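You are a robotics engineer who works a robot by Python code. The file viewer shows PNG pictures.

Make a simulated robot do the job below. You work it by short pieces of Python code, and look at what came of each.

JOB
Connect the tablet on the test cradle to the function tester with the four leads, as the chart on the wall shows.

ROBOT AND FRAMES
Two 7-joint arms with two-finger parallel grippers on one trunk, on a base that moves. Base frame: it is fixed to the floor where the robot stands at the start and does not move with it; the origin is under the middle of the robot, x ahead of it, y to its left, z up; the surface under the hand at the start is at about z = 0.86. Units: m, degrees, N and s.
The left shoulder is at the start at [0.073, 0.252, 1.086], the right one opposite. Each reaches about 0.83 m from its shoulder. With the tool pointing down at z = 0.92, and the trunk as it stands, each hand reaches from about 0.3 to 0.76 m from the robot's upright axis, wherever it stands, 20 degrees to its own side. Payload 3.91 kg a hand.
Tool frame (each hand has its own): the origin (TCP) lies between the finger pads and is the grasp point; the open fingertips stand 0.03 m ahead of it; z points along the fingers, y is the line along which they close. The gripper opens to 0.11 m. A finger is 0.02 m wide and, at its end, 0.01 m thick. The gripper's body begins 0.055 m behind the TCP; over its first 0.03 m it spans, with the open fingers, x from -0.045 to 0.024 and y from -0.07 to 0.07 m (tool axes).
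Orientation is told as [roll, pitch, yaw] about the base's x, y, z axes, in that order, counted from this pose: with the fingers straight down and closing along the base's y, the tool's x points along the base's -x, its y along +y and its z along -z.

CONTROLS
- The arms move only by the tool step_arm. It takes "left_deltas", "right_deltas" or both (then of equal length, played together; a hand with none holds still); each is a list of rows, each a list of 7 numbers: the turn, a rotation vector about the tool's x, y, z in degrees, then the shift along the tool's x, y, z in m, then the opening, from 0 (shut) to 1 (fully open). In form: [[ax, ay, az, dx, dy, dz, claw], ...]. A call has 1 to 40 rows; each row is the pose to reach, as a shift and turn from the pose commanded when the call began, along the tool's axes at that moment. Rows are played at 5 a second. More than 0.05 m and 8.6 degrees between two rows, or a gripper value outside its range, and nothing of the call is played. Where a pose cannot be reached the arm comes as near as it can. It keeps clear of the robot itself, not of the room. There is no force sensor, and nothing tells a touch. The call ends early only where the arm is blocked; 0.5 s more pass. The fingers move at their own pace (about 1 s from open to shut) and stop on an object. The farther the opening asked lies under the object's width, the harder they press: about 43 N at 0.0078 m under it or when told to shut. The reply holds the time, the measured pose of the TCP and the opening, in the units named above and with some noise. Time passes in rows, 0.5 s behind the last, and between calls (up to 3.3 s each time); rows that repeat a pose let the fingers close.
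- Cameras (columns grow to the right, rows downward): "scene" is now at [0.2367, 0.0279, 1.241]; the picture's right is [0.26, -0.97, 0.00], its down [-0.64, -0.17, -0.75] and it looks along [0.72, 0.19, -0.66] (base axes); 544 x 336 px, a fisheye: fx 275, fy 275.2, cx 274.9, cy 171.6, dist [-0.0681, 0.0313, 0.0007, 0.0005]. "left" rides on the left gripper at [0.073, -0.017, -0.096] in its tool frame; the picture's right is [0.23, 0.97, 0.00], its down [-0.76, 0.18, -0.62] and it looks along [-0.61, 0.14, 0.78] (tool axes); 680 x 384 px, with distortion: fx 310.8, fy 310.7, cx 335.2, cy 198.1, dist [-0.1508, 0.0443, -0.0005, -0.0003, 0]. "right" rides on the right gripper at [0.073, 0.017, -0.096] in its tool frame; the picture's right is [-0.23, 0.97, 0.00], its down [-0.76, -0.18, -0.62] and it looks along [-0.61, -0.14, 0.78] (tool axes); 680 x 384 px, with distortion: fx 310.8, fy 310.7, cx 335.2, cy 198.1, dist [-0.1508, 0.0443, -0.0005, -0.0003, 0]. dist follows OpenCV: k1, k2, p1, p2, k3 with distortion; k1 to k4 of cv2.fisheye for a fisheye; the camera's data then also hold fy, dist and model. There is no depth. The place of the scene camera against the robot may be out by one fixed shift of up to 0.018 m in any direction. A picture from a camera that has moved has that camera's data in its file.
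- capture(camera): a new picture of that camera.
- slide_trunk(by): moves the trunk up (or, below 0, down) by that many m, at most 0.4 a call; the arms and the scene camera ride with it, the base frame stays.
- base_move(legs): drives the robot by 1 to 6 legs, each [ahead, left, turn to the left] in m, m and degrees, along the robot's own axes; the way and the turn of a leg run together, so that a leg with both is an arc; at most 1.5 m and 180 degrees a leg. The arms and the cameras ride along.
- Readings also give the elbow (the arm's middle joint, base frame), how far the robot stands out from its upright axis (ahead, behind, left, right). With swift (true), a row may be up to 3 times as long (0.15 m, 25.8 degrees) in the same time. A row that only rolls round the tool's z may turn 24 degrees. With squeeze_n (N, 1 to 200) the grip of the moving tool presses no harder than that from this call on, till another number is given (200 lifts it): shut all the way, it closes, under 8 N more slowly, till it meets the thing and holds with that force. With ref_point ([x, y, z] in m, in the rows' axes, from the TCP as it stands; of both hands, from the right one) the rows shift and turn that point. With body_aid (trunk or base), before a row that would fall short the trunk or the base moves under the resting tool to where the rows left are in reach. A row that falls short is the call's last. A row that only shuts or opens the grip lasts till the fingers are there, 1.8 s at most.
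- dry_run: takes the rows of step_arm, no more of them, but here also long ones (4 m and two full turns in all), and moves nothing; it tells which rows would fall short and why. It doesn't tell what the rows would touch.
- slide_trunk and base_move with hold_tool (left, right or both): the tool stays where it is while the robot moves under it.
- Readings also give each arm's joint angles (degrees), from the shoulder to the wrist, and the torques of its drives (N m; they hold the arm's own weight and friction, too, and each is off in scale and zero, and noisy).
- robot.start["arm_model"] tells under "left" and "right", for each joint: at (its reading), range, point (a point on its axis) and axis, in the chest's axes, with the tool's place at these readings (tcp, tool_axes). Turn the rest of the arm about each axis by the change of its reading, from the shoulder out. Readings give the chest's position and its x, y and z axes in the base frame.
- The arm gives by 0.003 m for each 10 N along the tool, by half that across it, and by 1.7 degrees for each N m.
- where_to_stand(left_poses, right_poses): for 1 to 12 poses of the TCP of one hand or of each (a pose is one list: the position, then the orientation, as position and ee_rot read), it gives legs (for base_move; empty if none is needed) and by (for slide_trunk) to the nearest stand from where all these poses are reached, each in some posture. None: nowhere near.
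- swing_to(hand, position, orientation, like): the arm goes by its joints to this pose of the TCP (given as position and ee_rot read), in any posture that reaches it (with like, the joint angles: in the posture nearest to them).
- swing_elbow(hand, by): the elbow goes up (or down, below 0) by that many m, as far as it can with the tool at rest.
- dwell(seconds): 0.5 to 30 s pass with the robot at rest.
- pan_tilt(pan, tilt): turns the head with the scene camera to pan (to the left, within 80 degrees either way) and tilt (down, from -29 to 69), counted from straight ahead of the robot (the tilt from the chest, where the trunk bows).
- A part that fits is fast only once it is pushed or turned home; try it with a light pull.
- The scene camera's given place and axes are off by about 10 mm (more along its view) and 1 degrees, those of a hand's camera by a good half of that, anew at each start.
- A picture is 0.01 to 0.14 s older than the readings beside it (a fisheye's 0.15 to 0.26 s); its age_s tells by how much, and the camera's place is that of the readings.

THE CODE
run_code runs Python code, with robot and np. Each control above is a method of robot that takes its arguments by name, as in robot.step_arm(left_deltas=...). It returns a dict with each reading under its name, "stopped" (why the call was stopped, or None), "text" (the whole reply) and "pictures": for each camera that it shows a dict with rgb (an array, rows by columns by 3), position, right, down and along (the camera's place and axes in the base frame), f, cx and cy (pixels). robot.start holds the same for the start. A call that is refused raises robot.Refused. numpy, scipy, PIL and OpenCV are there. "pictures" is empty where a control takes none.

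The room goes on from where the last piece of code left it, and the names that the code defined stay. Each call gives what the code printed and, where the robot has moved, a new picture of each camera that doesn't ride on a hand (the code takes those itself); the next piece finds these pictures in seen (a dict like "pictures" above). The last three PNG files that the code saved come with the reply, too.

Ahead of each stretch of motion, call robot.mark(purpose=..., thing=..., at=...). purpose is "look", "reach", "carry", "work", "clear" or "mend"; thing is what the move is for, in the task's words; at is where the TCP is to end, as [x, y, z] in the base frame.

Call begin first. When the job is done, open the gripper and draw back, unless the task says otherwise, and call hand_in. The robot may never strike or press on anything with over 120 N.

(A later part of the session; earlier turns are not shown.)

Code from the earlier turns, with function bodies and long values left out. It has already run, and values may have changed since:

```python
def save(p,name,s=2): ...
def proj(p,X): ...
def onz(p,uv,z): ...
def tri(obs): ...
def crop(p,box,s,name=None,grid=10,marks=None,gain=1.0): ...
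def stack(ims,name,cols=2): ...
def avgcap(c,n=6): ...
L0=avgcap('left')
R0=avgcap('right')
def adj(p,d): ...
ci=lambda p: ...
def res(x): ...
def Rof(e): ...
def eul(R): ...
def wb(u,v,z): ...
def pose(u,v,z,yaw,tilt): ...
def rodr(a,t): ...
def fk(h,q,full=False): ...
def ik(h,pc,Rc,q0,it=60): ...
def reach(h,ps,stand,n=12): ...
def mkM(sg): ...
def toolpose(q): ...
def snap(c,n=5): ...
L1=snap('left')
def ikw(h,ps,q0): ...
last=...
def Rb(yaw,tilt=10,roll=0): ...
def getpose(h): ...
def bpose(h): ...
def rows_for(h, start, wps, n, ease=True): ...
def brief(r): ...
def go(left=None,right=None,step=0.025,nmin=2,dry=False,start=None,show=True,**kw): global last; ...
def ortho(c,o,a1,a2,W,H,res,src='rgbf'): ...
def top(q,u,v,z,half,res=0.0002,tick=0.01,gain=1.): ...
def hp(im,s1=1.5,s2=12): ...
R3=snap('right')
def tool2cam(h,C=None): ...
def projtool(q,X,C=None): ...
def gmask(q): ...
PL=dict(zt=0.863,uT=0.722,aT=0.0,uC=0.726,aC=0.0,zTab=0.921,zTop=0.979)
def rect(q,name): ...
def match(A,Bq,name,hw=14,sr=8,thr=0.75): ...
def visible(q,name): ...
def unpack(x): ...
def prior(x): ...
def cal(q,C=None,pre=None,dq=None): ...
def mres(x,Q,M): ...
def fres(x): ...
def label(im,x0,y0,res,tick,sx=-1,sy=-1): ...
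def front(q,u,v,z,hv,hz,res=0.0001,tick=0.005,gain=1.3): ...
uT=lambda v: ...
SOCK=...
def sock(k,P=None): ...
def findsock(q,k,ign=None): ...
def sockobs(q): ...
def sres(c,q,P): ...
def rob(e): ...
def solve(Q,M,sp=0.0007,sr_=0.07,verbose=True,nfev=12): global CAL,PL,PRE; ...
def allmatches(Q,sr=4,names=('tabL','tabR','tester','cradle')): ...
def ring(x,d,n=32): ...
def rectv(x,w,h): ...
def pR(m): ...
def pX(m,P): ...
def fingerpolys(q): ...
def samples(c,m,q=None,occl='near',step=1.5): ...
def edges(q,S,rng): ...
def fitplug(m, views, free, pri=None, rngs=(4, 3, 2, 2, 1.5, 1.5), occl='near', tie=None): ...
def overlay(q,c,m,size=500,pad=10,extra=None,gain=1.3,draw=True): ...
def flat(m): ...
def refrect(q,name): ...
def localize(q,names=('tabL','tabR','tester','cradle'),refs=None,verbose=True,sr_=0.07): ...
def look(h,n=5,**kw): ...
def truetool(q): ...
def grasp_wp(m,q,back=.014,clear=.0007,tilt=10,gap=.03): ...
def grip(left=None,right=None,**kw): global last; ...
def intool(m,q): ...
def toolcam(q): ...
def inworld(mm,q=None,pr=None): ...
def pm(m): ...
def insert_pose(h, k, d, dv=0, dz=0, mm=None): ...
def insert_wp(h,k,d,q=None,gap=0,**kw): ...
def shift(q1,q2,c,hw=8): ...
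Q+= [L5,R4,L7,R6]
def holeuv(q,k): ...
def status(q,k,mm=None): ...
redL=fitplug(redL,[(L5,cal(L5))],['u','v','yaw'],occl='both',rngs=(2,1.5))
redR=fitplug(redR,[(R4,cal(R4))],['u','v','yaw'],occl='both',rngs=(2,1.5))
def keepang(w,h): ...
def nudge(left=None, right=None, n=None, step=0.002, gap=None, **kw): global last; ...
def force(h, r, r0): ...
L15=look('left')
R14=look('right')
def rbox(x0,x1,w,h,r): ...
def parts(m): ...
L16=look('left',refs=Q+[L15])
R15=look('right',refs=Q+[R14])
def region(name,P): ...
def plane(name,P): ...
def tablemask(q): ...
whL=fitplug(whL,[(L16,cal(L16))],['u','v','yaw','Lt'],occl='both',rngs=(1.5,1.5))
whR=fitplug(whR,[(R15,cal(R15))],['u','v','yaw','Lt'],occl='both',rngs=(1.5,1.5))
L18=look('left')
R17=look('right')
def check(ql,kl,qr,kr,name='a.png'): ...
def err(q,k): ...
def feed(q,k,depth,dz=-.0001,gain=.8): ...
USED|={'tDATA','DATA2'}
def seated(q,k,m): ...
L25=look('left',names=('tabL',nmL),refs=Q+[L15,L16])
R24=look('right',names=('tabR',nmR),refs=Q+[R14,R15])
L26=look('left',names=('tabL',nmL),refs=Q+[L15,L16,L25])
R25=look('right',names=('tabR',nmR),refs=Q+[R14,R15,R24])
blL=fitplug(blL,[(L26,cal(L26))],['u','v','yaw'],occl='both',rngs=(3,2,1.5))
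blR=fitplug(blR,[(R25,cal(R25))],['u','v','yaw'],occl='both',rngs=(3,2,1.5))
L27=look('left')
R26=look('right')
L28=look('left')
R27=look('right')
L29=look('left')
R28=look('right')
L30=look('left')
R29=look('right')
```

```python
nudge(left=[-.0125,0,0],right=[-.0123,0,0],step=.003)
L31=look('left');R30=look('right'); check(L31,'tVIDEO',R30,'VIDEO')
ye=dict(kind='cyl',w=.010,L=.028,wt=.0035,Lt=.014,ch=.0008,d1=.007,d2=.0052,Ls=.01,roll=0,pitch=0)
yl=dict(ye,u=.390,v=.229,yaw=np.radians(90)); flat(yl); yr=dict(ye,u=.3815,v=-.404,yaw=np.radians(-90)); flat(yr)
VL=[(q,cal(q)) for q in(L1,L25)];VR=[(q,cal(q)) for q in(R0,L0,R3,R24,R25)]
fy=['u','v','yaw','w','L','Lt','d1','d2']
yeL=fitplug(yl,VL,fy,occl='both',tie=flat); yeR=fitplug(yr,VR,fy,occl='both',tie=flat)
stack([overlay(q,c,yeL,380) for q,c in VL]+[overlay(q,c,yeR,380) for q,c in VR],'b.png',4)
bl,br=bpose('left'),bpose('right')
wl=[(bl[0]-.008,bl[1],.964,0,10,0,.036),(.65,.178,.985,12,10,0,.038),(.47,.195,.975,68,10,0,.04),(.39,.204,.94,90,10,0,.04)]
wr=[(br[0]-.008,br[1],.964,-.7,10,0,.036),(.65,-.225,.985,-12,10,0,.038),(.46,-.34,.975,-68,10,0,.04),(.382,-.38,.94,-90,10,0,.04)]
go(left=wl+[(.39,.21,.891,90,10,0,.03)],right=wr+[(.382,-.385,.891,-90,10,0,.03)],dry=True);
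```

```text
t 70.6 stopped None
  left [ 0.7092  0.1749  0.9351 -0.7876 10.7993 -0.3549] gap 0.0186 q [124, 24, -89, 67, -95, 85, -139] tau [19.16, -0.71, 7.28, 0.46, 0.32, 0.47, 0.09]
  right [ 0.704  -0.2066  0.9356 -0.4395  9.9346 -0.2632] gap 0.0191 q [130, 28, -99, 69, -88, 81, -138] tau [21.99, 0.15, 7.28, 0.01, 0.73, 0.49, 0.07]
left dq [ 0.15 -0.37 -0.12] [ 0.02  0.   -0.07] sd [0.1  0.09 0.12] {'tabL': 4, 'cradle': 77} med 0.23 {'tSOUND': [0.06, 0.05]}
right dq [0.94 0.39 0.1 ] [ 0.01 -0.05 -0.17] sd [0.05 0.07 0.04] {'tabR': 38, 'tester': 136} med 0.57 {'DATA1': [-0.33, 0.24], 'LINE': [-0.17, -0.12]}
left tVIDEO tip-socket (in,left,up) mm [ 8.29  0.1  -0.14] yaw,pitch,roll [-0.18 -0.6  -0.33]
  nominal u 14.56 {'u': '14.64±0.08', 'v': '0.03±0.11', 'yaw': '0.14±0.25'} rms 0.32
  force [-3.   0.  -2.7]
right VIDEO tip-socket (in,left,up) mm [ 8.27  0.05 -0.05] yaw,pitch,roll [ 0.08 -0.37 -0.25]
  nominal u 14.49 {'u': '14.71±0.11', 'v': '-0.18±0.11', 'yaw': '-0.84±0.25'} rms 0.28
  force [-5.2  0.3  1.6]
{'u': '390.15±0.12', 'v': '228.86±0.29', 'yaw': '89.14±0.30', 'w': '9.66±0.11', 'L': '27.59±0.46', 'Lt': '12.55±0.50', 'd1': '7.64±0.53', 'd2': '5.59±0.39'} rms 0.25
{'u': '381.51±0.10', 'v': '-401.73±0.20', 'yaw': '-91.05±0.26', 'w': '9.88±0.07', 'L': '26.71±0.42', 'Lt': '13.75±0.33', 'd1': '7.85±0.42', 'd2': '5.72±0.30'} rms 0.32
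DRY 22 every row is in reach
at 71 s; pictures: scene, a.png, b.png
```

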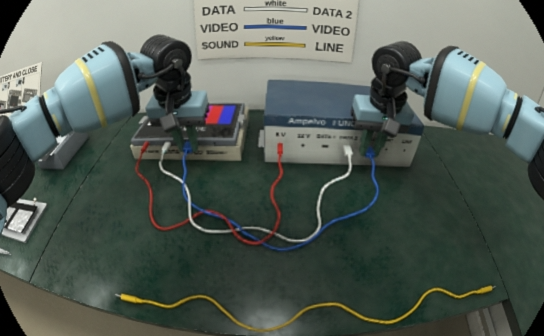

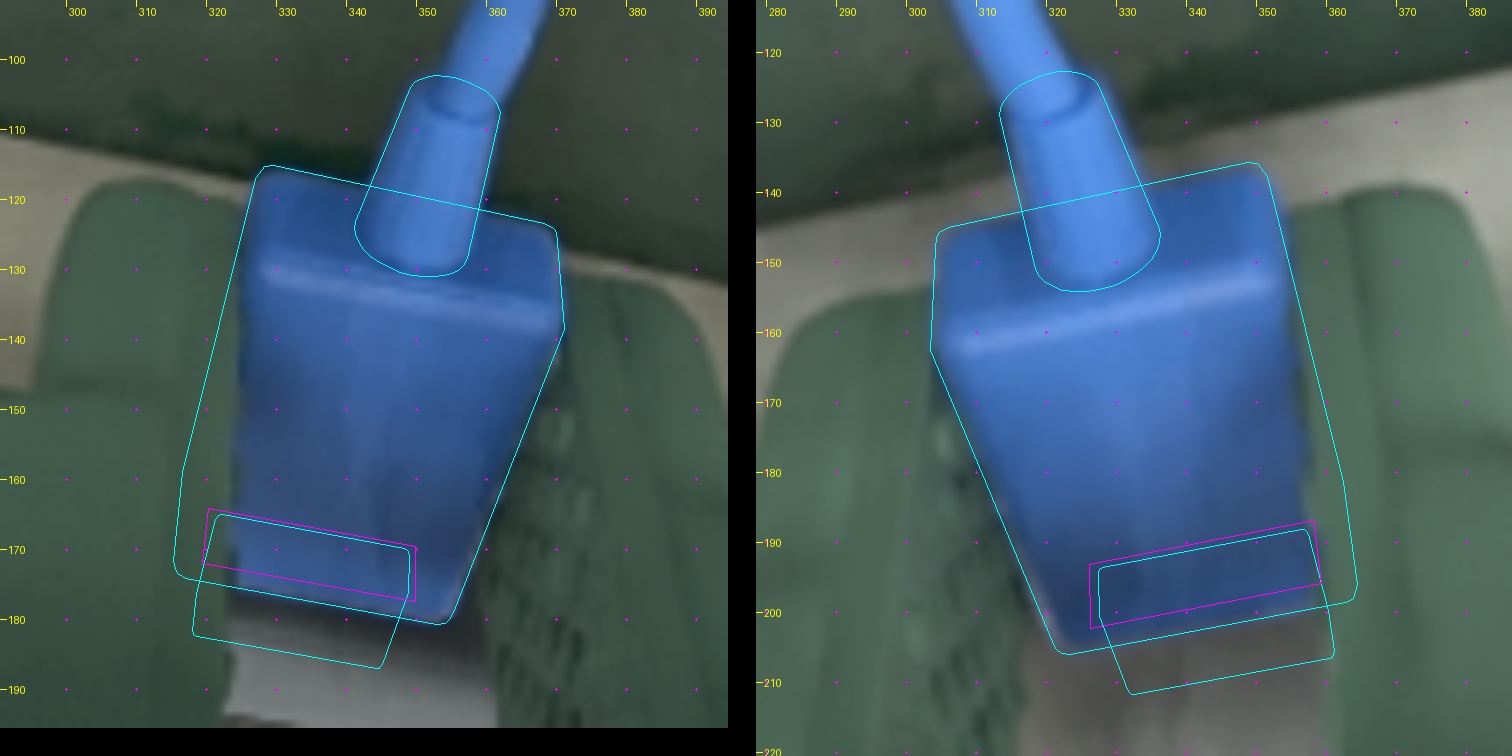

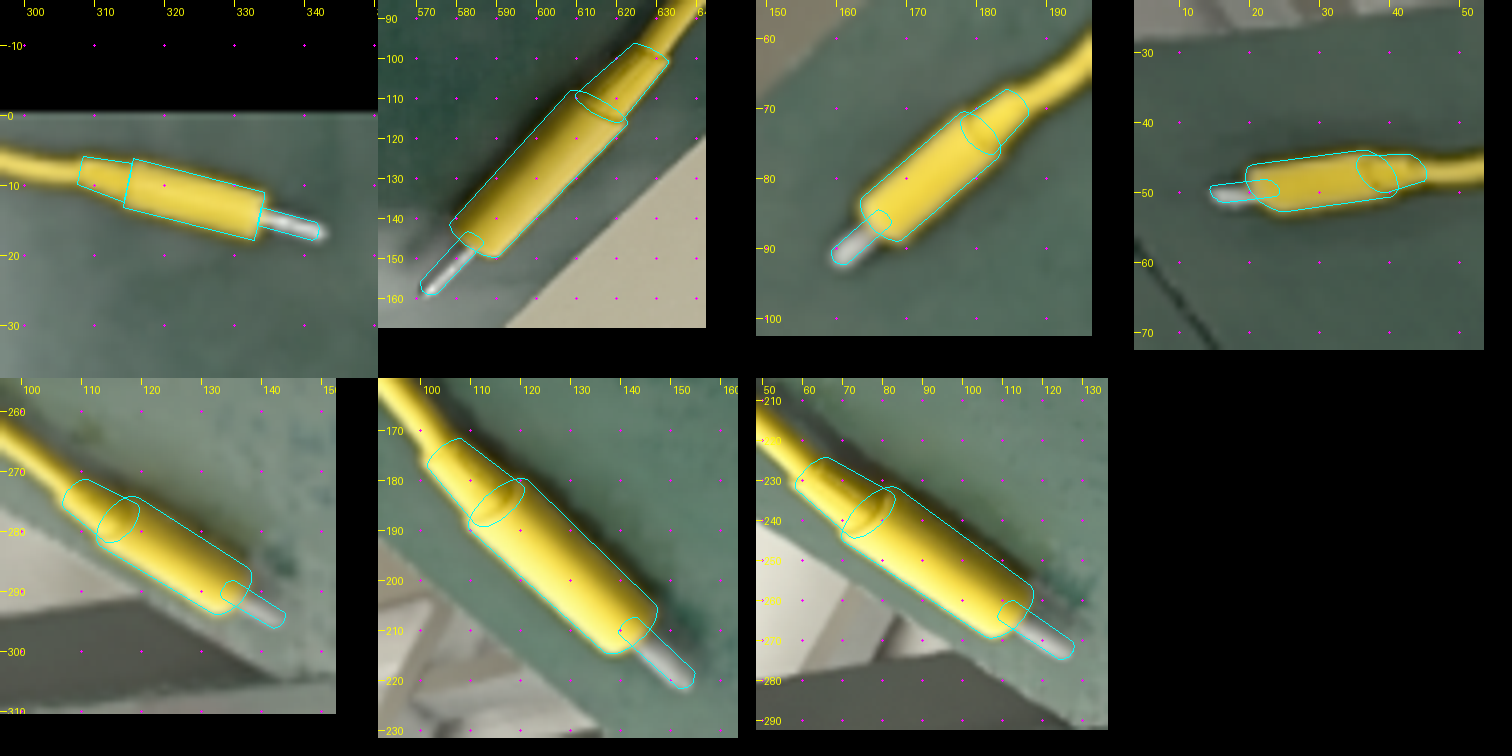

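```python
robot.mark(purpose="clear",thing="blue lead",at=[float(a) for a in wb(.695,-.207,.965)])
grip(left=.036,right=.035)
USED|={'tVIDEO','VIDEO'}
La=look('left');Ra=look('right')
stack([seated(La,'tVIDEO',blL),seated(Ra,'VIDEO',blR)],'a.png',2)
bl,br=bpose('left'),bpose('right')
wl[0]=(bl[0]-.006,bl[1],.964,0,10,0,.036); wr[0]=(br[0]-.006,br[1],.964,-.7,10,0,.035)
robot.mark(purpose="reach",thing="yellow lead, both plugs",at=[float(a) for a in wb(.382,-.383,.891)])
go(left=wl,right=wr,step=.024); print(last['left_elbow'],last['right_elbow'])
nmL,nmR='tab@0.47,0.22','tab@0.47,-0.36'
L32=look('left',names=('tabL',nmL),refs=Q+[L15,L16,L25,L26]);R31=look('right',names=('tabR',nmR),refs=Q+[R14,R15,R24,R25]);save(L32,'left.png');save(R31,'right.png')
```

```text
t 71.6 stopped None
  left [ 0.7078  0.1755  0.9346 -0.8177 10.3649 -0.3998] gap 0.0357 q [124, 25, -89, 67, -94, 85, -139] tau [21.0, -1.15, 8.25, -0.46, -0.18, -0.19, 0.05]
  right [ 0.7026 -0.2072  0.9365 -0.4798  9.7947 -0.2094] gap 0.0345 q [130, 28, -99, 69, -88, 81, -138] tau [21.91, -0.24, 7.32, -0.72, 0.15, -0.12, -0.02]
left dq [-0.97 -0.72 -0.68] [ 0.01  0.   -0.04] sd [0.1  0.12 0.12] {'tabL': 6, 'cradle': 60} med 0.23 {}
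right dq [ 0.29  1.24 -0.97] [-0.05 -0.05 -0.08] sd [0.05 0.08 0.04] {'tabR': 41, 'tester': 128} med 0.69 {'DATA1': [-0.31, 0.21], 'LINE': [-0.19, -0.12]}
{'u': '728.87±0.08', 'v': '173.83±0.08', 'yaw': '-1.11±0.19'} rms 0.34
tVIDEO body front minus panel, mm: -0.38
{'u': '724.29±0.10', 'v': '-206.14±0.07', 'yaw': '-0.52±0.19'} rms 0.31
VIDEO body front minus panel, mm: -0.18
t 76.3 stopped None
  left [ 0.3881  0.2035  0.9397 90.0315 10.0951 -0.2085] gap 0.0397 q [131, 48, -91, 137, -82, 100, -2] tau [12.68, -1.61, 7.44, -1.37, -0.04, 0.15, 0.01]
  right [  0.3809  -0.3783   0.939  -90.0469  10.1366   0.075 ] gap 0.0398 q [143, 82, -104, 138, -88, 101, -34] tau [8.14, -2.79, 6.36, -0.24, 0.15, 0.19, -0.03]
[0.1722, 0.563, 1.1256] [0.3708, -0.4862, 1.1066]
left dq [ 0.94 -0.38  0.1 ] [-0.03 -0.02  0.  ] sd [0.13 0.17 0.28] {'tabL': 72, 'tab@0.47,0.22': 138} med 0.58 {}
right dq [ 0.8   0.75 -0.45] [ 0.02  0.01 -0.03] sd [0.15 0.2  0.29] {'tabR': 73, 'tab@0.47,-0.36': 195} med 0.40 {}
at 76 s; pictures: scene, a.png, left.png, right.png
```

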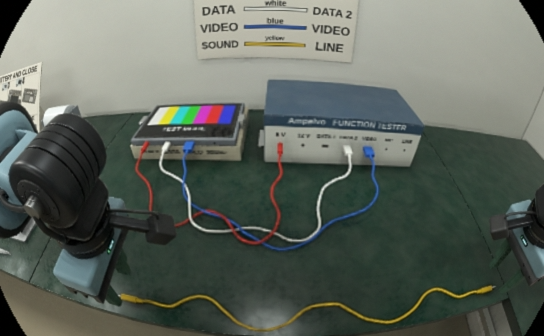

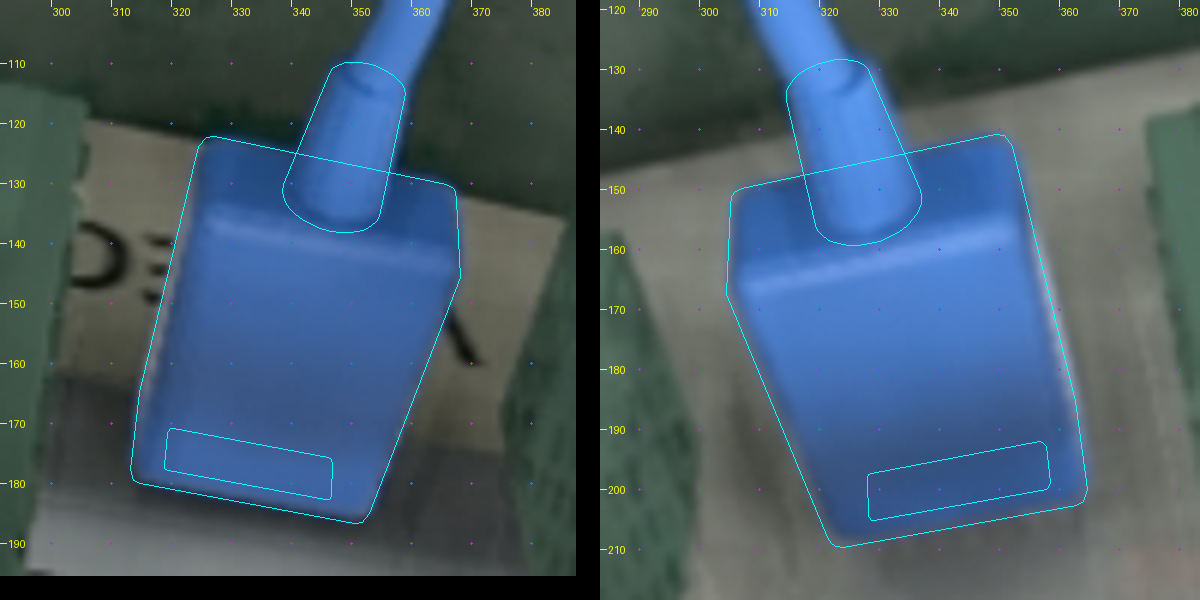

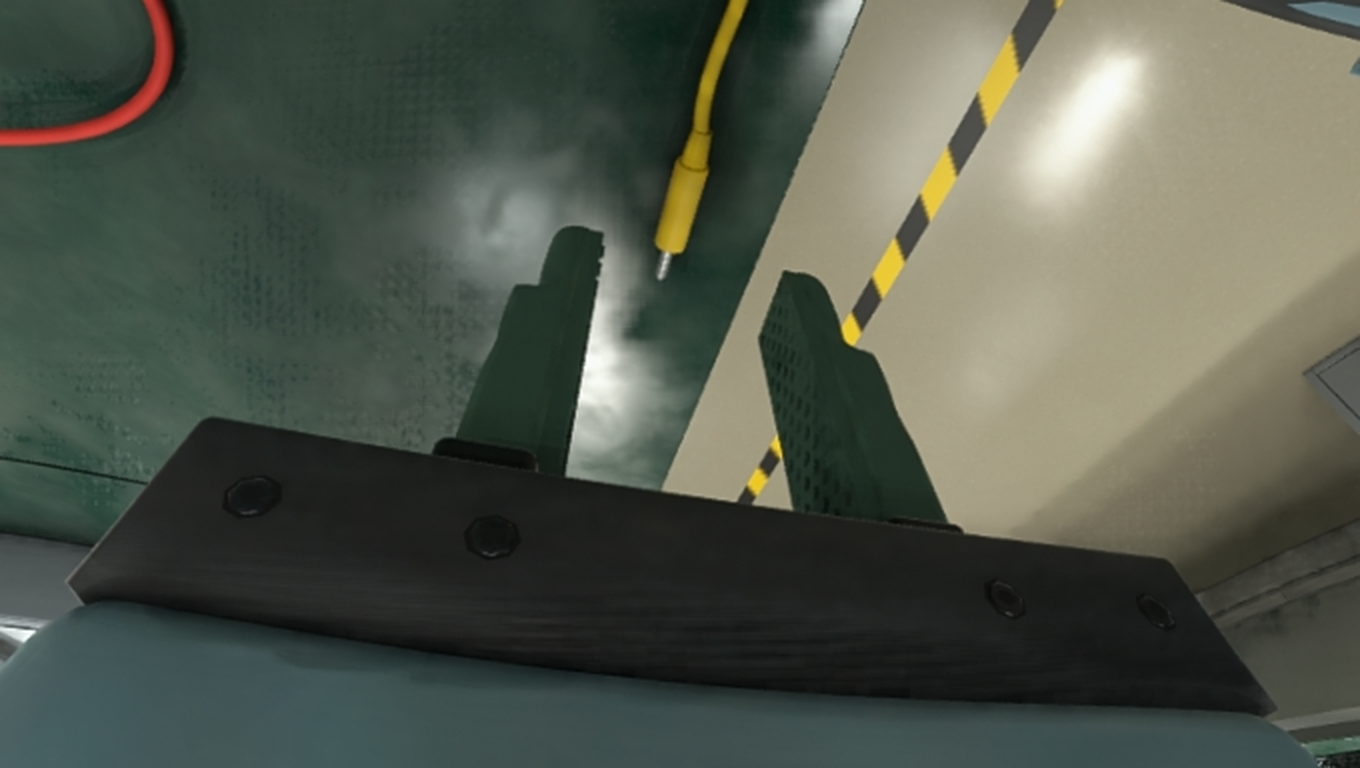

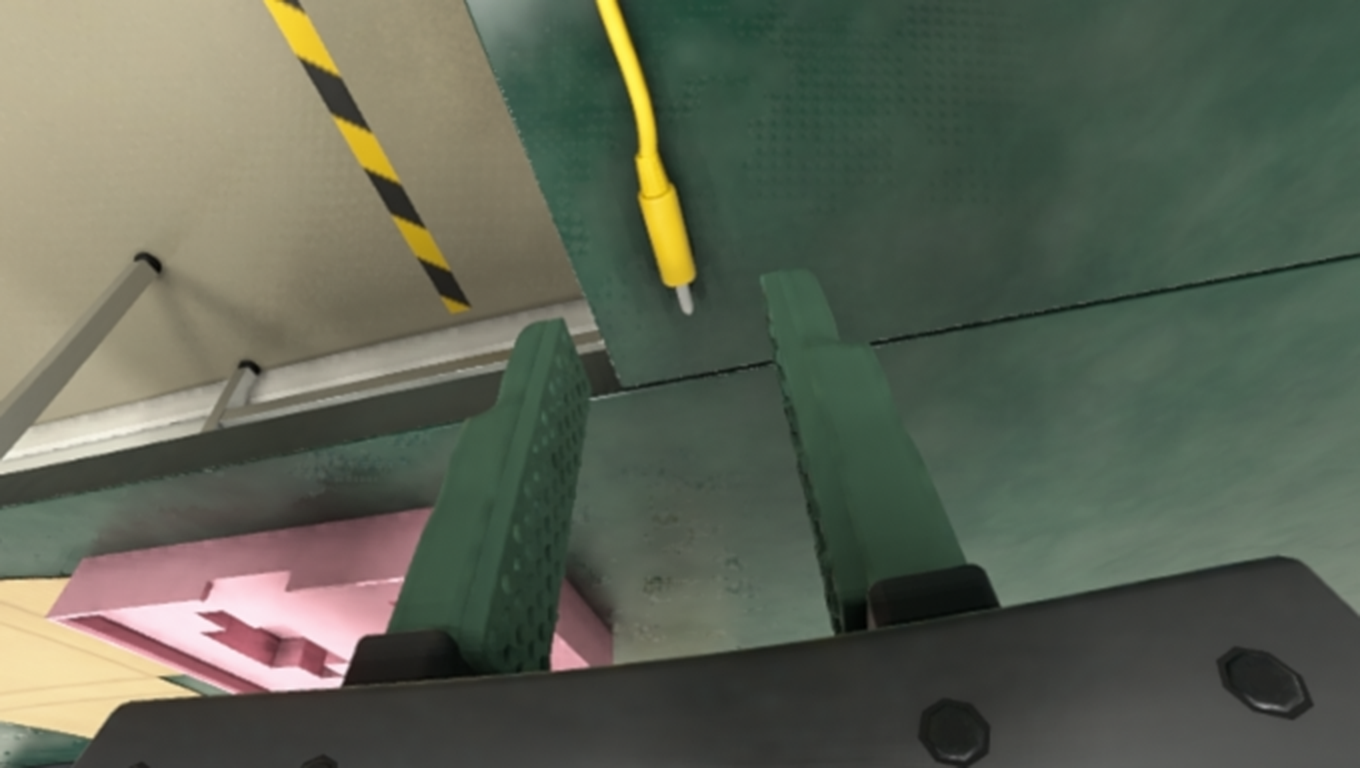

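```python
for m in(yeL,yeR): m.update(w=.010,L=.0275,Lt=.0138,d1=.0077,d2=.0056); flat(m)
yeL=fitplug(yeL,[(L32,cal(L32))],['u','v','yaw'],occl='both'); yeR=fitplug(yeR,[(R31,cal(R31))],['u','v','yaw'],occl='both')
ims=[overlay(L32,cal(L32),yeL,500),overlay(R31,cal(R31),yeR,500)]
gL=grasp_wp(yeL,L32,back=.0135,clear=.0006,gap=.028); gR=grasp_wp(yeR,R31,back=.0135,clear=.0004,gap=.028); print(np.array(gL),np.array(gR))
assert abs(yeL['u']-.39)<.003 and abs(yeR['u']-.3815)<.003
go(left=[gL],right=[gR],step=.01)
L33=look('left',names=('tabL',nmL),refs=Q+[L15,L16,L25,L26,L32]);R32=look('right',names=('tabR',nmR),refs=Q+[R14,R15,R24,R25,R31])
yeL=fitplug(yeL,[(L33,cal(L33))],['u','v','yaw'],occl='both',rngs=(3,2,1.5)); yeR=fitplug(yeR,[(R32,cal(R32))],['u','v','yaw'],occl='both',rngs=(3,2,1.5))
for q,m in((L33,yeL),(R32,yeR)):
    p,R=truetool(q); print('corner clearance',(p+R@[.01,0,.03])[2]-PL['zt'],pm(intool(m,q)))
stack(ims+[overlay(L33,cal(L33),yeL,500),overlay(R32,cal(R32),yeR,500)],'a.png',2)
fitplug(yeL,[(q,cal(q)) for q in(L1,L25,L32,L33)],['u','v','z','yaw','pitch','w','L','Lt'],occl='both',rngs=(2,1.5));
fitplug(yeR,[(q,cal(q)) for q in(R0,R24,R25,R31,R32)],['u','v','z','yaw','pitch','w','L','Lt'],occl='both',rngs=(2,1.5));
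```

```text
{'u': '390.35±0.10', 'v': '228.54±0.20', 'yaw': '88.74±0.27'} rms 0.53
{'u': '381.60±0.07', 'v': '-401.81±0.18', 'yaw': '-90.91±0.19'} rms 0.43
[ 0.389   0.2102  0.8907 88.7435 10.      0.      0.028 ] [  0.3811  -0.3838   0.891  -90.9072  10.       0.       0.028 ]
t 78.0 stopped None
  left [ 0.3902  0.2104  0.8916 88.6587 10.1377  0.1309] gap 0.0284 q [126, 50, -96, 138, -90, 96, -4] tau [12.41, -1.42, 7.16, -0.46, -0.1, 0.19, 0.03]
  right [  0.3821  -0.3851   0.8914 -90.8309   9.6955  -0.0121] gap 0.028 q [137, 84, -108, 138, -96, 96, -35] tau [7.96, -1.48, 6.46, 0.17, 0.09, 0.01, -0.01]
left dq [-0.31 -0.48 -0.99] [-0.01 -0.01  0.02] sd [0.14 0.18 0.23] {'tabL': 46, 'tab@0.47,0.22': 113} med 0.57 {}
right dq [-0.4   1.05 -0.11] [ 0.02 -0.01 -0.04] sd [0.11 0.15 0.19] {'tabR': 89, 'tab@0.47,-0.36': 190} med 0.44 {}
{'u': '390.04±0.07', 'v': '228.37±0.17', 'yaw': '89.20±0.18'} rms 0.59
{'u': '381.54±0.06', 'v': '-401.73±0.16', 'yaw': '-91.01±0.15'} rms 0.54
corner clearance 0.0004021952674542195 [ 13.46   0.25 -29.52   0.51  10.12  -0.03]
corner clearance 0.0011070140941837892 [ 12.83   0.08 -29.95  -0.14   9.68  -0.02]
{'u': '390.00±0.05', 'v': '228.90±0.15', 'z': '863.60±0.11', 'yaw': '89.25±0.15', 'pitch': '0.20±0.32', 'w': '9.50±0.06', 'L': '27.28±0.31', 'Lt': '12.97±0.28'} rms 0.30
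{'u': '381.65±0.04', 'v': '-401.73±0.13', 'z': '864.07±0.08', 'yaw': '-90.86±0.11', 'pitch': '-0.32±0.22', 'w': '9.61±0.05', 'L': '26.99±0.22', 'Lt': '13.42±0.23'} rms 0.26
at 78 s; pictures: scene, a.png
```

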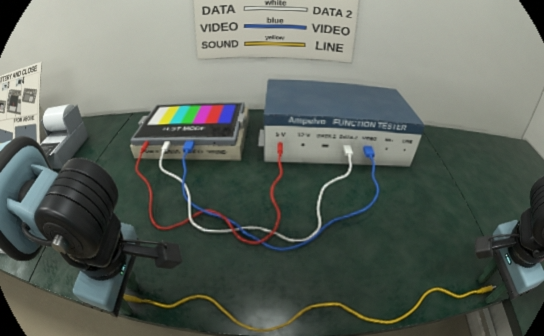

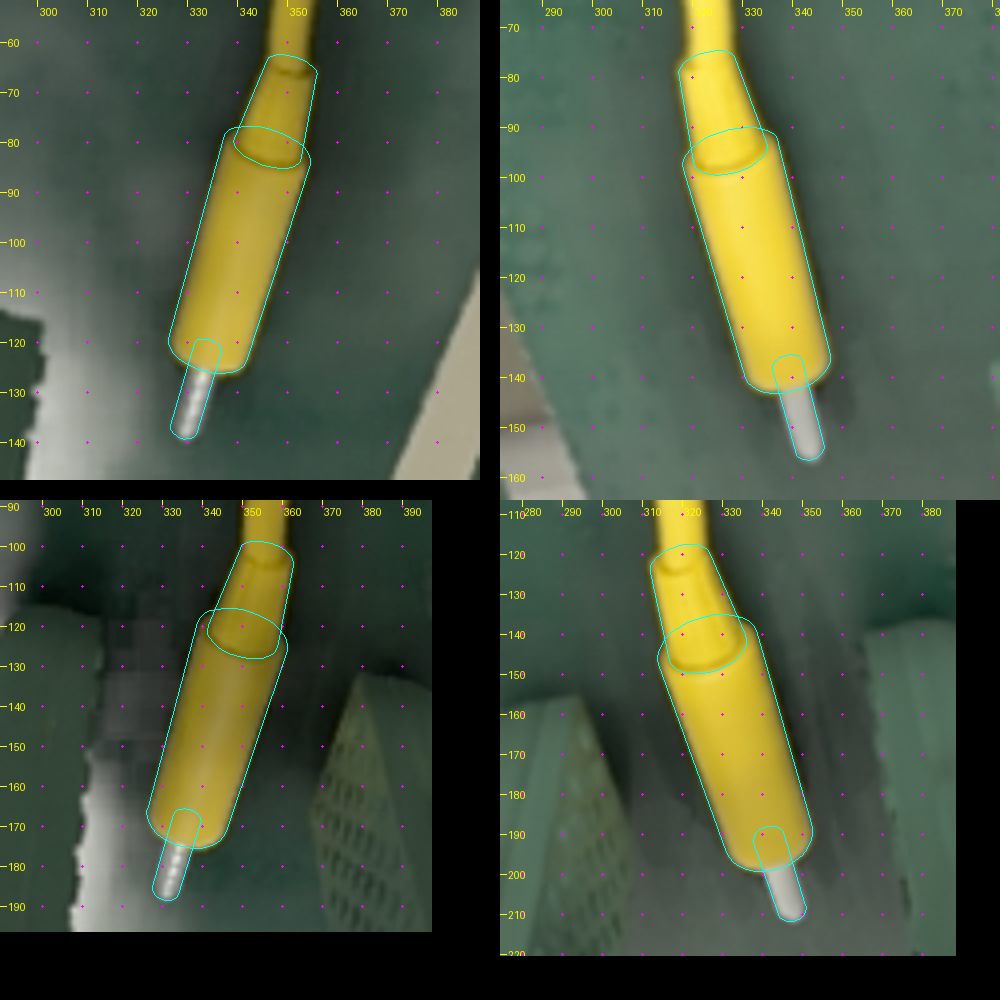

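```python
yeL.update(w=.00955,L=.0272,Lt=.0135,z=.86365); yeR.update(w=.00955,L=.0272,Lt=.0135,z=.8639)
yeL=fitplug(yeL,[(L33,cal(L33))],['u','v','yaw'],occl='both',rngs=(2,1.5)); yeR=fitplug(yeR,[(R32,cal(R32))],['u','v','yaw'],occl='both',rngs=(2,1.5))
HAND={'left':intool(yeL,L33),'right':intool(yeR,R32)}
for h in HAND: HAND[h].update(v=0,yaw=0,roll=0)
grip(left=0,right=0)
assert all(.0065<last[h+'_finger_gap']<.0105 for h in HAND)
for h in HAND:
    q=snap(h); q['gap']=last[h+'_finger_gap']; print(pm(HAND[h])); m=fitplug(HAND[h],[(q,toolcam(q))],['u','v','yaw'],rngs=(3,2,1.5)); assert abs(m['u']-HAND[h]['u'])<.0015
pL=insert_wp('left','tSOUND',.006);pRr=insert_wp('right','LINE',.006); print(np.array(pL),np.array(pRr))
robot.mark(purpose="carry",thing="yellow lead to SOUND and LINE",at=[float(a) for a in wb(*pRr[:3])])
go(left=[(.395,.21,.925,86,10,0,0),(.485,.185,.955,48,10,0,0),(.6,.135,.955,10,10,0,0),(.668,.12,.94,0,10,0,0),pL],
   right=[(.387,-.384,.925,-87,10,0,0),(.485,-.355,.955,-48,10,0,0),(.6,-.312,.95,-10,10,0,0),(.662,-.301,.94,-1,10,0,0),pRr],step=.022)
Q2=Q+[L18,R17,L27,R26]
L34=look('left',refs=Q2);R33=look('right',refs=Q2);save(L34,'left.png');save(R33,'right.png'); FREE=last
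check(L34,'tSOUND',R33,'LINE')
```

```text
{'u': '389.96±0.05', 'v': '228.70±0.15', 'yaw': '89.22±0.14'} rms 0.27
{'u': '381.61±0.04', 'v': '-401.91±0.13', 'yaw': '-90.92±0.12'} rms 0.22
t 78.5 stopped None
  left [ 0.3902  0.2104  0.8916 88.6473 10.145   0.1355] gap 0.0077 q [126, 50, -96, 138, -90, 96, -4] tau [12.34, -0.84, 7.33, -0.07, -0.08, 0.1, 0.08]
  right [  0.3821  -0.3851   0.8914 -90.8366   9.691   -0.0053] gap 0.008 q [137, 84, -108, 138, -96, 96, -35] tau [8.29, -2.9, 5.85, 0.58, 0.18, 0.11, -0.05]
[ 13.75   0.   -29.83   0.    10.12   0.  ]
{'u': '13.96±0.23', 'v': '-0.02±0.12', 'yaw': '-0.13±0.25'} rms 0.31
[ 13.     0.   -29.98   0.     9.68   0.  ]
{'u': '13.03±0.16', 'v': '0.27±0.10', 'yaw': '0.05±0.22'} rms 0.30
[ 0.6902  0.1203  0.9361 -0.7398 10.1245 -0.      0.    ] [ 0.6859 -0.3004  0.9364 -0.7398  9.6801 -0.      0.    ]
t 83.8 stopped None
  left [ 0.6918  0.1205  0.935  -0.6483 10.0391  0.0876] gap 0.0077 q [125, 20, -90, 69, -95, 86, -132] tau [21.12, -0.07, 8.32, -0.14, -0.31, -0.25, 0.1]
  right [ 0.6853 -0.2997  0.9371 -0.6008  9.6977 -0.105 ] gap 0.008 q [132, 40, -101, 76, -87, 80, -144] tau [20.7, -0.44, 7.19, -0.23, -0.05, -0.29, 0.01]
left dq [-1.2  -0.44 -0.18] [-0.01  0.01 -0.07] sd [0.11 0.15 0.14] {'tabL': 3, 'tabR': 2, 'tester': 5, 'cradle': 46} med 0.40 {}
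right dq [-0.34 -0.94 -1.71] [-0.03 -0.06  0.01] sd [0.11 0.07 0.08] {'tabR': 66, 'tester': 139} med 0.65 {'MIC': [-0.45, -0.06]}
left tSOUND tip-socket (in,left,up) mm [-5.68 -0.16 -1.31] yaw,pitch,roll [0.04 0.09 0.07]
  nominal u 13.75 {'u': '13.95±0.23', 'v': '-0.03±0.13', 'yaw': '0.04±0.27'} rms 0.31
  force [0. 0. 0.]
right LINE tip-socket (in,left,up) mm [-6.87 -0.21 -0.98] yaw,pitch,roll [ 0.13 -0.08 -0.14]
  nominal u 13.00 {'u': '12.82±0.21', 'v': '0.32±0.13', 'yaw': '0.03±0.28'} rms 0.36
  force [0. 0. 0.]
at 84 s; pictures: scene, left.png, right.png, a.png
```

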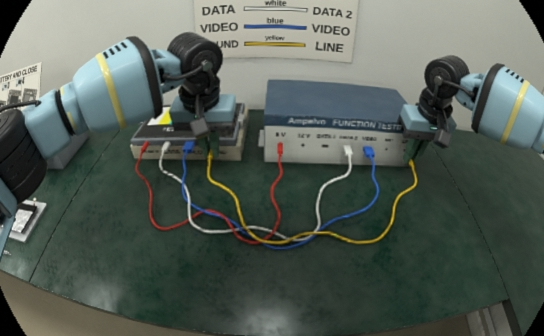

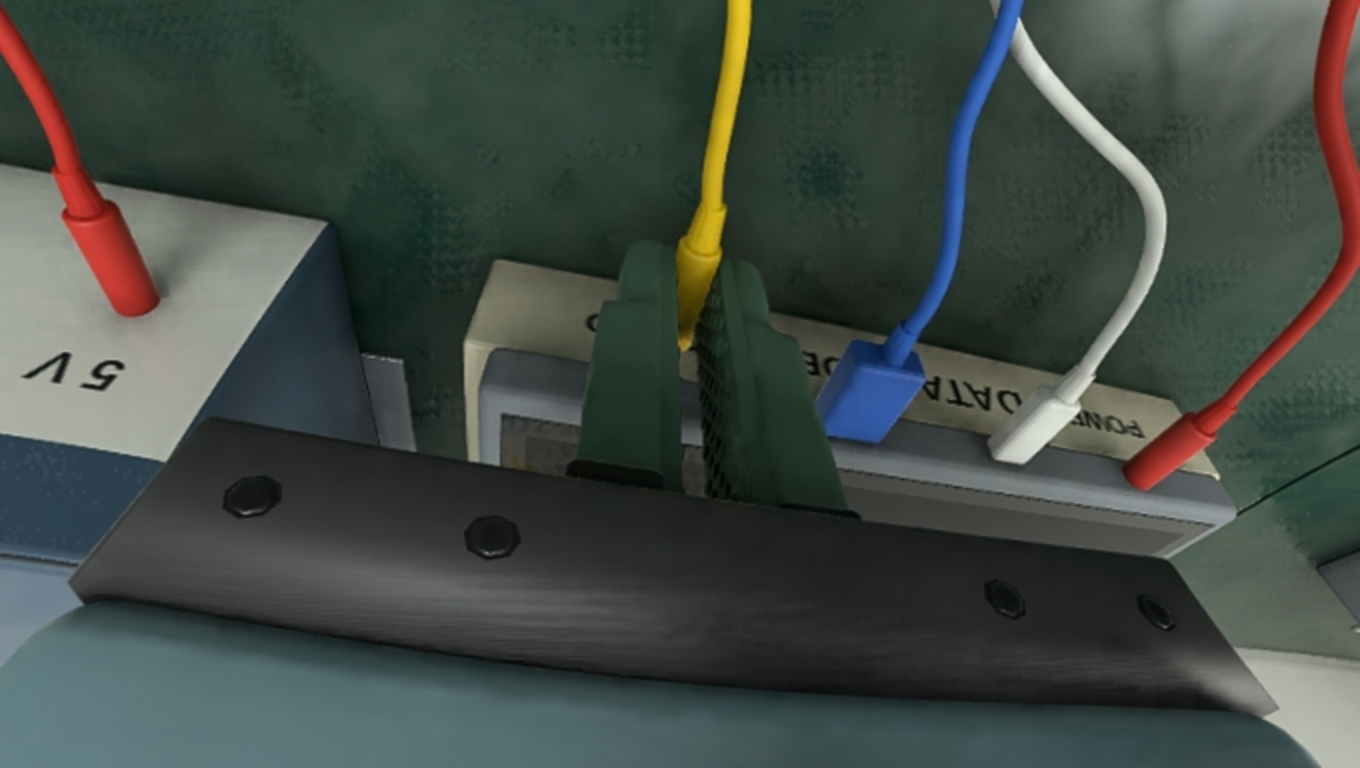

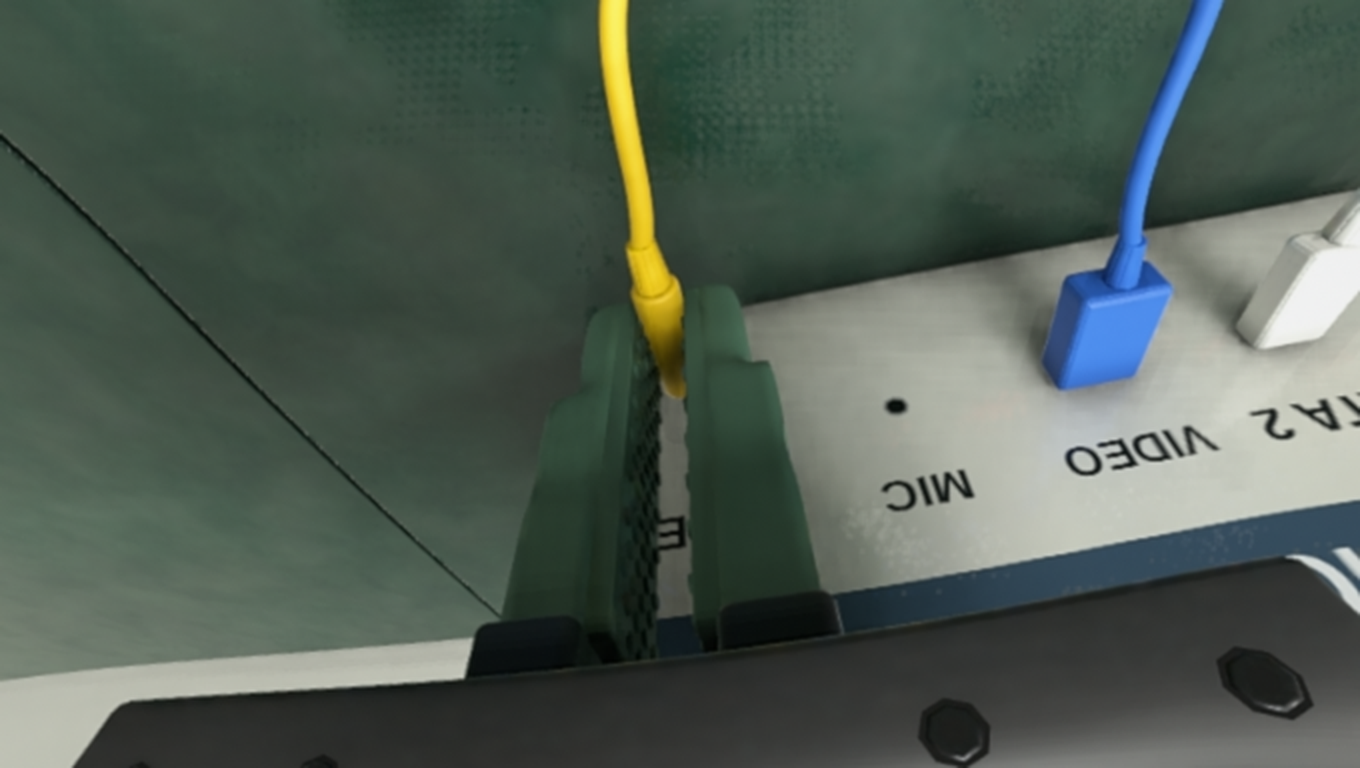

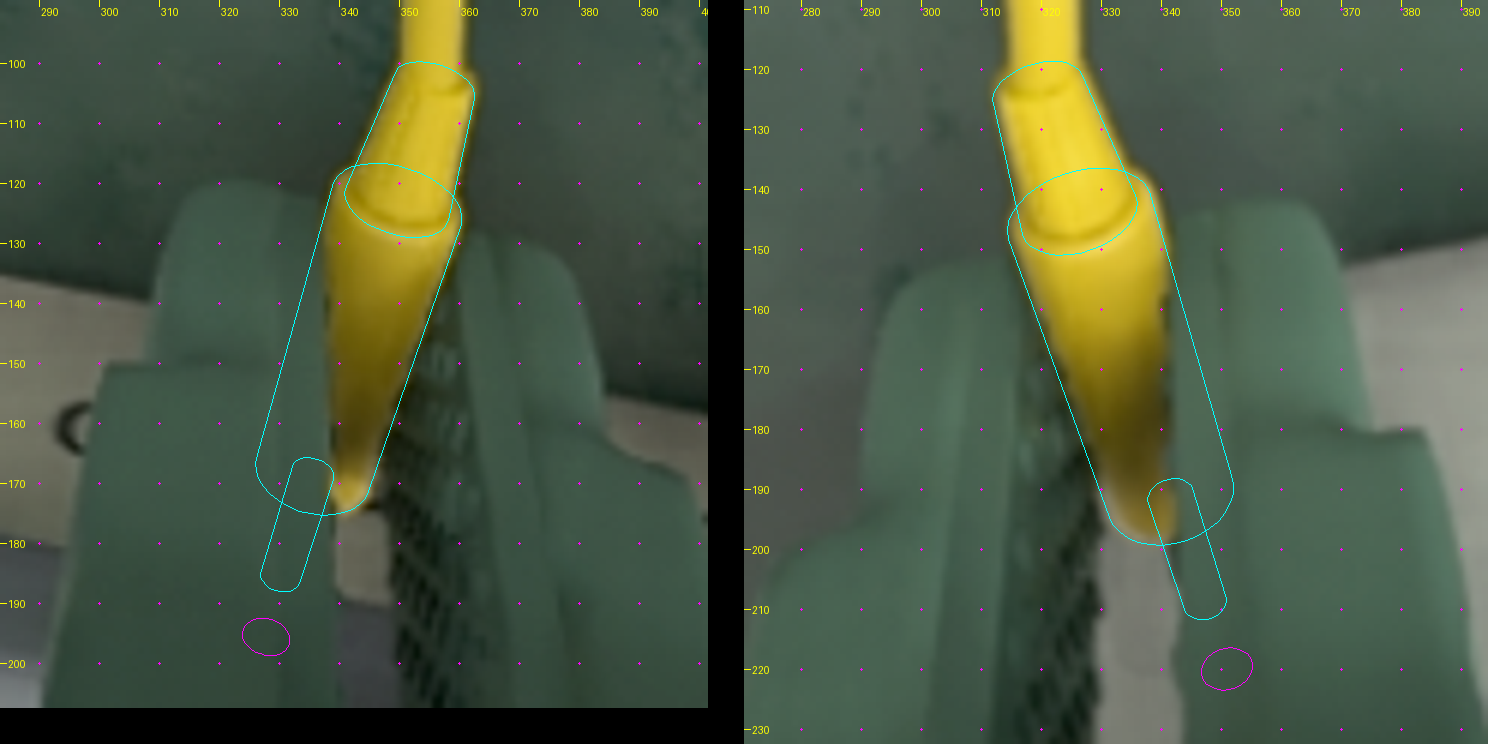

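```python
nmL,nmR='tab@0.64,0.12','tab@0.64,-0.3'
NL=('tabL','tester','cradle',nmL); NR=('tabR','tester',nmR)
localize(L34,names=(nmL,),refs=Q2); status(L34,'tSOUND')
localize(L34,names=NL,refs=Q2); status(L34,'tSOUND')
localize(R33,names=(nmR,),refs=Q2+[R14]); status(R33,'LINE')
localize(R33,names=NR,refs=Q2+[R14]); status(R33,'LINE')
ims=[seated(L34,'5V',redR),seated(L34,'tVIDEO',blL),seated(L34,'tDATA',whL),seated(L34,'tPOWER',redL),seated(R33,'VIDEO',blR),seated(R33,'DATA2',whR)]
stack([i.resize((480,480)) for i in ims],'a.png',3)
print({k:round(PL['v'+k]*1000,2) for k in SOCK})
```

```text
left dq [-1.11 -0.42 -0.2 ] [ 0.01  0.01 -0.03] sd [0.27 0.18 0.46] {'tab@0.64,0.12': 46} med 0.68 {}
left tSOUND tip-socket (in,left,up) mm [-5.6  -0.11 -1.34] yaw,pitch,roll [0.08 0.09 0.1 ]
left dq [-1.17 -0.39 -0.21] [-0.02  0.   -0.07] sd [0.1  0.12 0.11] {'tabL': 3, 'tester': 5, 'cradle': 45, 'tab@0.64,0.12': 46} med 0.53 {}
left tSOUND tip-socket (in,left,up) mm [-5.65 -0.11 -1.34] yaw,pitch,roll [0.04 0.09 0.07]
right dq [ 0.01 -1.01 -2.05] [0.01 0.01 0.  ] sd [0.11 0.09 0.08] {'tab@0.64,-0.3': 222} med 0.53 {'MIC': [-0.12, 0.05]}
right LINE tip-socket (in,left,up) mm [-6.55 -0.26 -1.36] yaw,pitch,roll [ 0.12  0.   -0.09]
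right dq [-0.25 -0.94 -1.84] [ 0.   -0.09  0.03] sd [0.08 0.06 0.05] {'tabR': 75, 'tester': 139, 'tab@0.64,-0.3': 223} med 0.62 {'MIC': [-0.45, -0.03]}
right LINE tip-socket (in,left,up) mm [-6.77 -0.18 -1.09] yaw,pitch,roll [ 0.15 -0.1  -0.1 ]
{'u': '727.05±0.12', 'v': '-18.41±0.12', 'yaw': '-1.56±0.29'} rms 0.45
5V body front minus panel, mm: 0.14
{'u': '729.13±0.10', 'v': '173.82±0.13', 'yaw': '-0.67±0.35'} rms 0.33
tVIDEO body front minus panel, mm: -0.12
{'u': '729.46±0.15', 'v': '227.58±0.19', 'yaw': '-0.94±0.52'} rms 0.36
tDATA body front minus panel, mm: -0.53
{'u': '731.15±0.16', 'v': '282.23±0.19', 'yaw': '0.23±0.56'} rms 0.33
tPOWER body front minus panel, mm: 0.42
{'u': '724.09±0.09', 'v': '-206.81±0.13', 'yaw': '-1.27±0.30'} rms 0.50
VIDEO body front minus panel, mm: -0.38
{'u': '724.60±0.10', 'v': '-158.81±0.16', 'yaw': '-0.08±0.42'} rms 0.45
DATA2 body front minus panel, mm: -0.48
{'5V': np.float64(-18.23), '12V': np.float64(-65.31), 'DATA1': np.float64(-112.38), 'DATA2': np.float64(-159.5), 'VIDEO': np.float64(-206.55), 'MIC': np.float64(-253.68), 'LINE': np.float64(-300.88), 'tPOWER': np.float64(281.77), 'tDATA': np.float64(227.92), 'tVIDEO': np.float64(173.91), 'tSOUND': np.float64(119.82)}
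at 84 s; pictures: a.png
```

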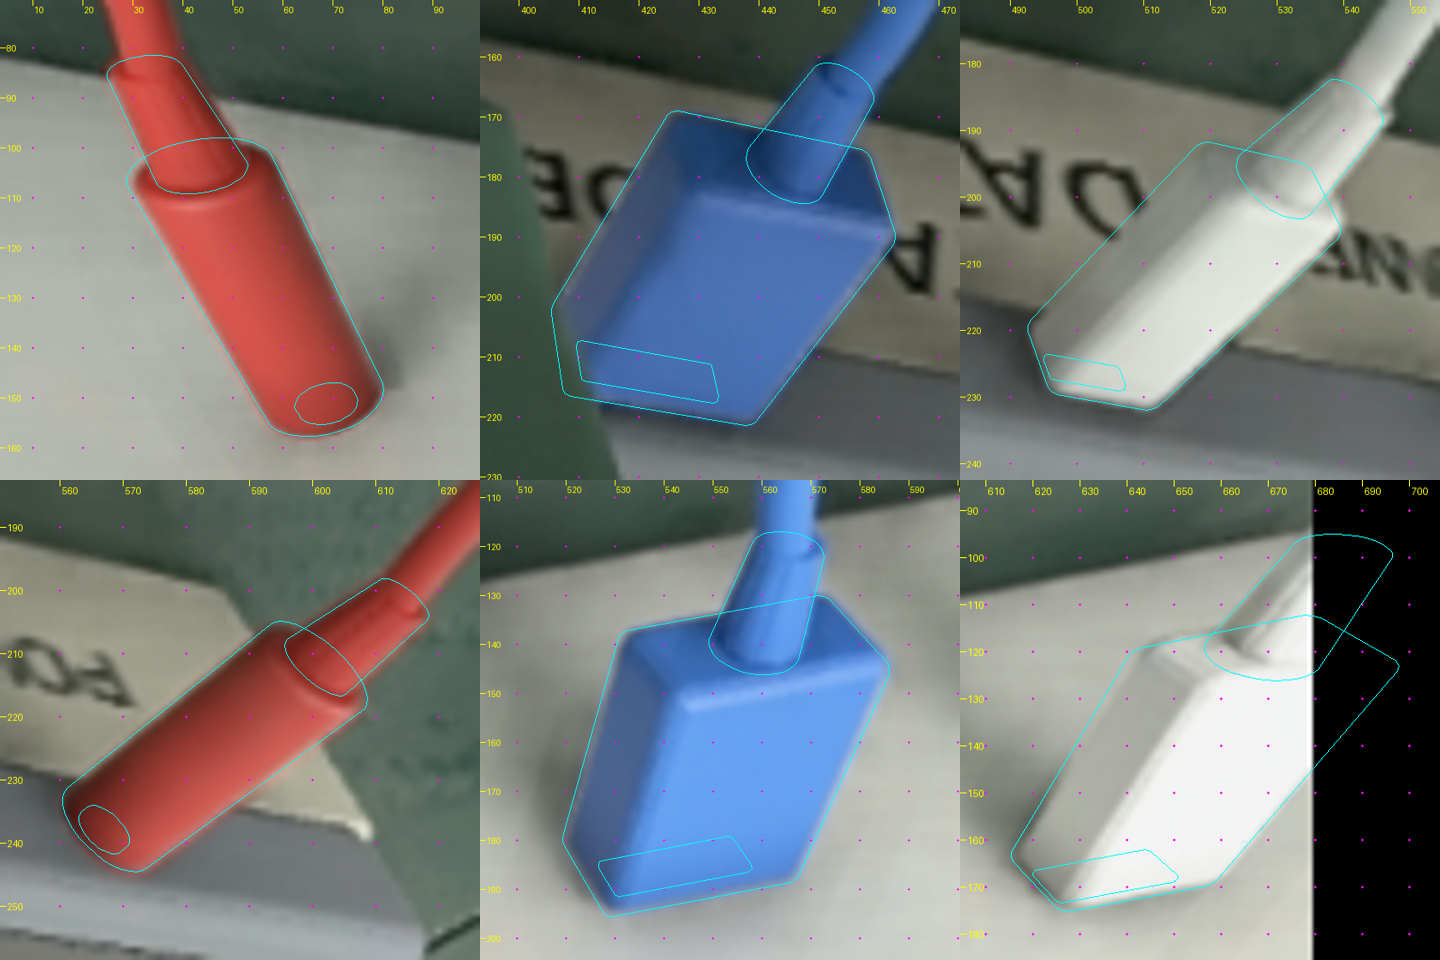

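```python
HAND['right']['v']=.00015
def look2(): return look('left',names=NL,refs=Q2),look('right',names=NR,refs=Q2+[R14])
robot.mark(purpose="work",thing="yellow plugs into SOUND and LINE",at=[float(a) for a in wb(*insert_wp('right','LINE',-.0135,R33)[:3])])
nudge(left=np.array([-.0015,0,-.0004])-err(L34,'tSOUND'),right=np.array([-.0015,.0001,-.0005])-err(R33,'LINE'))
L35,R34=look2(); FREE=last; check(L35,'tSOUND',R34,'LINE')
```

```text
t 84.8 stopped None
  left [ 0.6945  0.1216  0.9371 -0.669   9.9661  0.2119] gap 0.0077 q [125, 19, -90, 67, -95, 86, -133] tau [21.29, -0.89, 8.44, -0.49, -0.22, -0.15, 0.06]
  right [ 0.6906 -0.2995  0.9354 -0.6877  9.7069 -0.1168] gap 0.008 q [132, 39, -101, 74, -86, 80, -145] tau [20.33, -1.21, 7.04, -1.01, 0.12, -0.16, -0.03]
left dq [-0.18 -1.64 -0.92] [-0.1   0.01 -0.02] sd [0.09 0.11 0.11] {'tabL': 3, 'tester': 8, 'cradle': 45, 'tab@0.64,0.12': 47} med 0.47 {}
right dq [-0.04 -0.64 -0.16] [ 0.   -0.09  0.05] sd [0.08 0.06 0.05] {'tabR': 74, 'tester': 131, 'tab@0.64,-0.3': 214} med 0.59 {'MIC': [-0.53, 0.01]}
left tSOUND tip-socket (in,left,up) mm [-1.94 -0.2   0.03] yaw,pitch,roll [0.09 0.17 0.1 ]
  nominal u 13.75 {'u': '13.96±0.22', 'v': '-0.04±0.13', 'yaw': '0.01±0.27'} rms 0.32
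  force [0. 0. 0.]
right LINE tip-socket (in,left,up) mm [-1.25  0.5  -1.09] yaw,pitch,roll [ 0.08 -0.12 -0.11]
  nominal u 13.00 {'u': '13.03±0.20', 'v': '0.23±0.13', 'yaw': '-0.11±0.26'} rms 0.35
  force [0. 0. 0.]
at 85 s; pictures: scene, a.png
```

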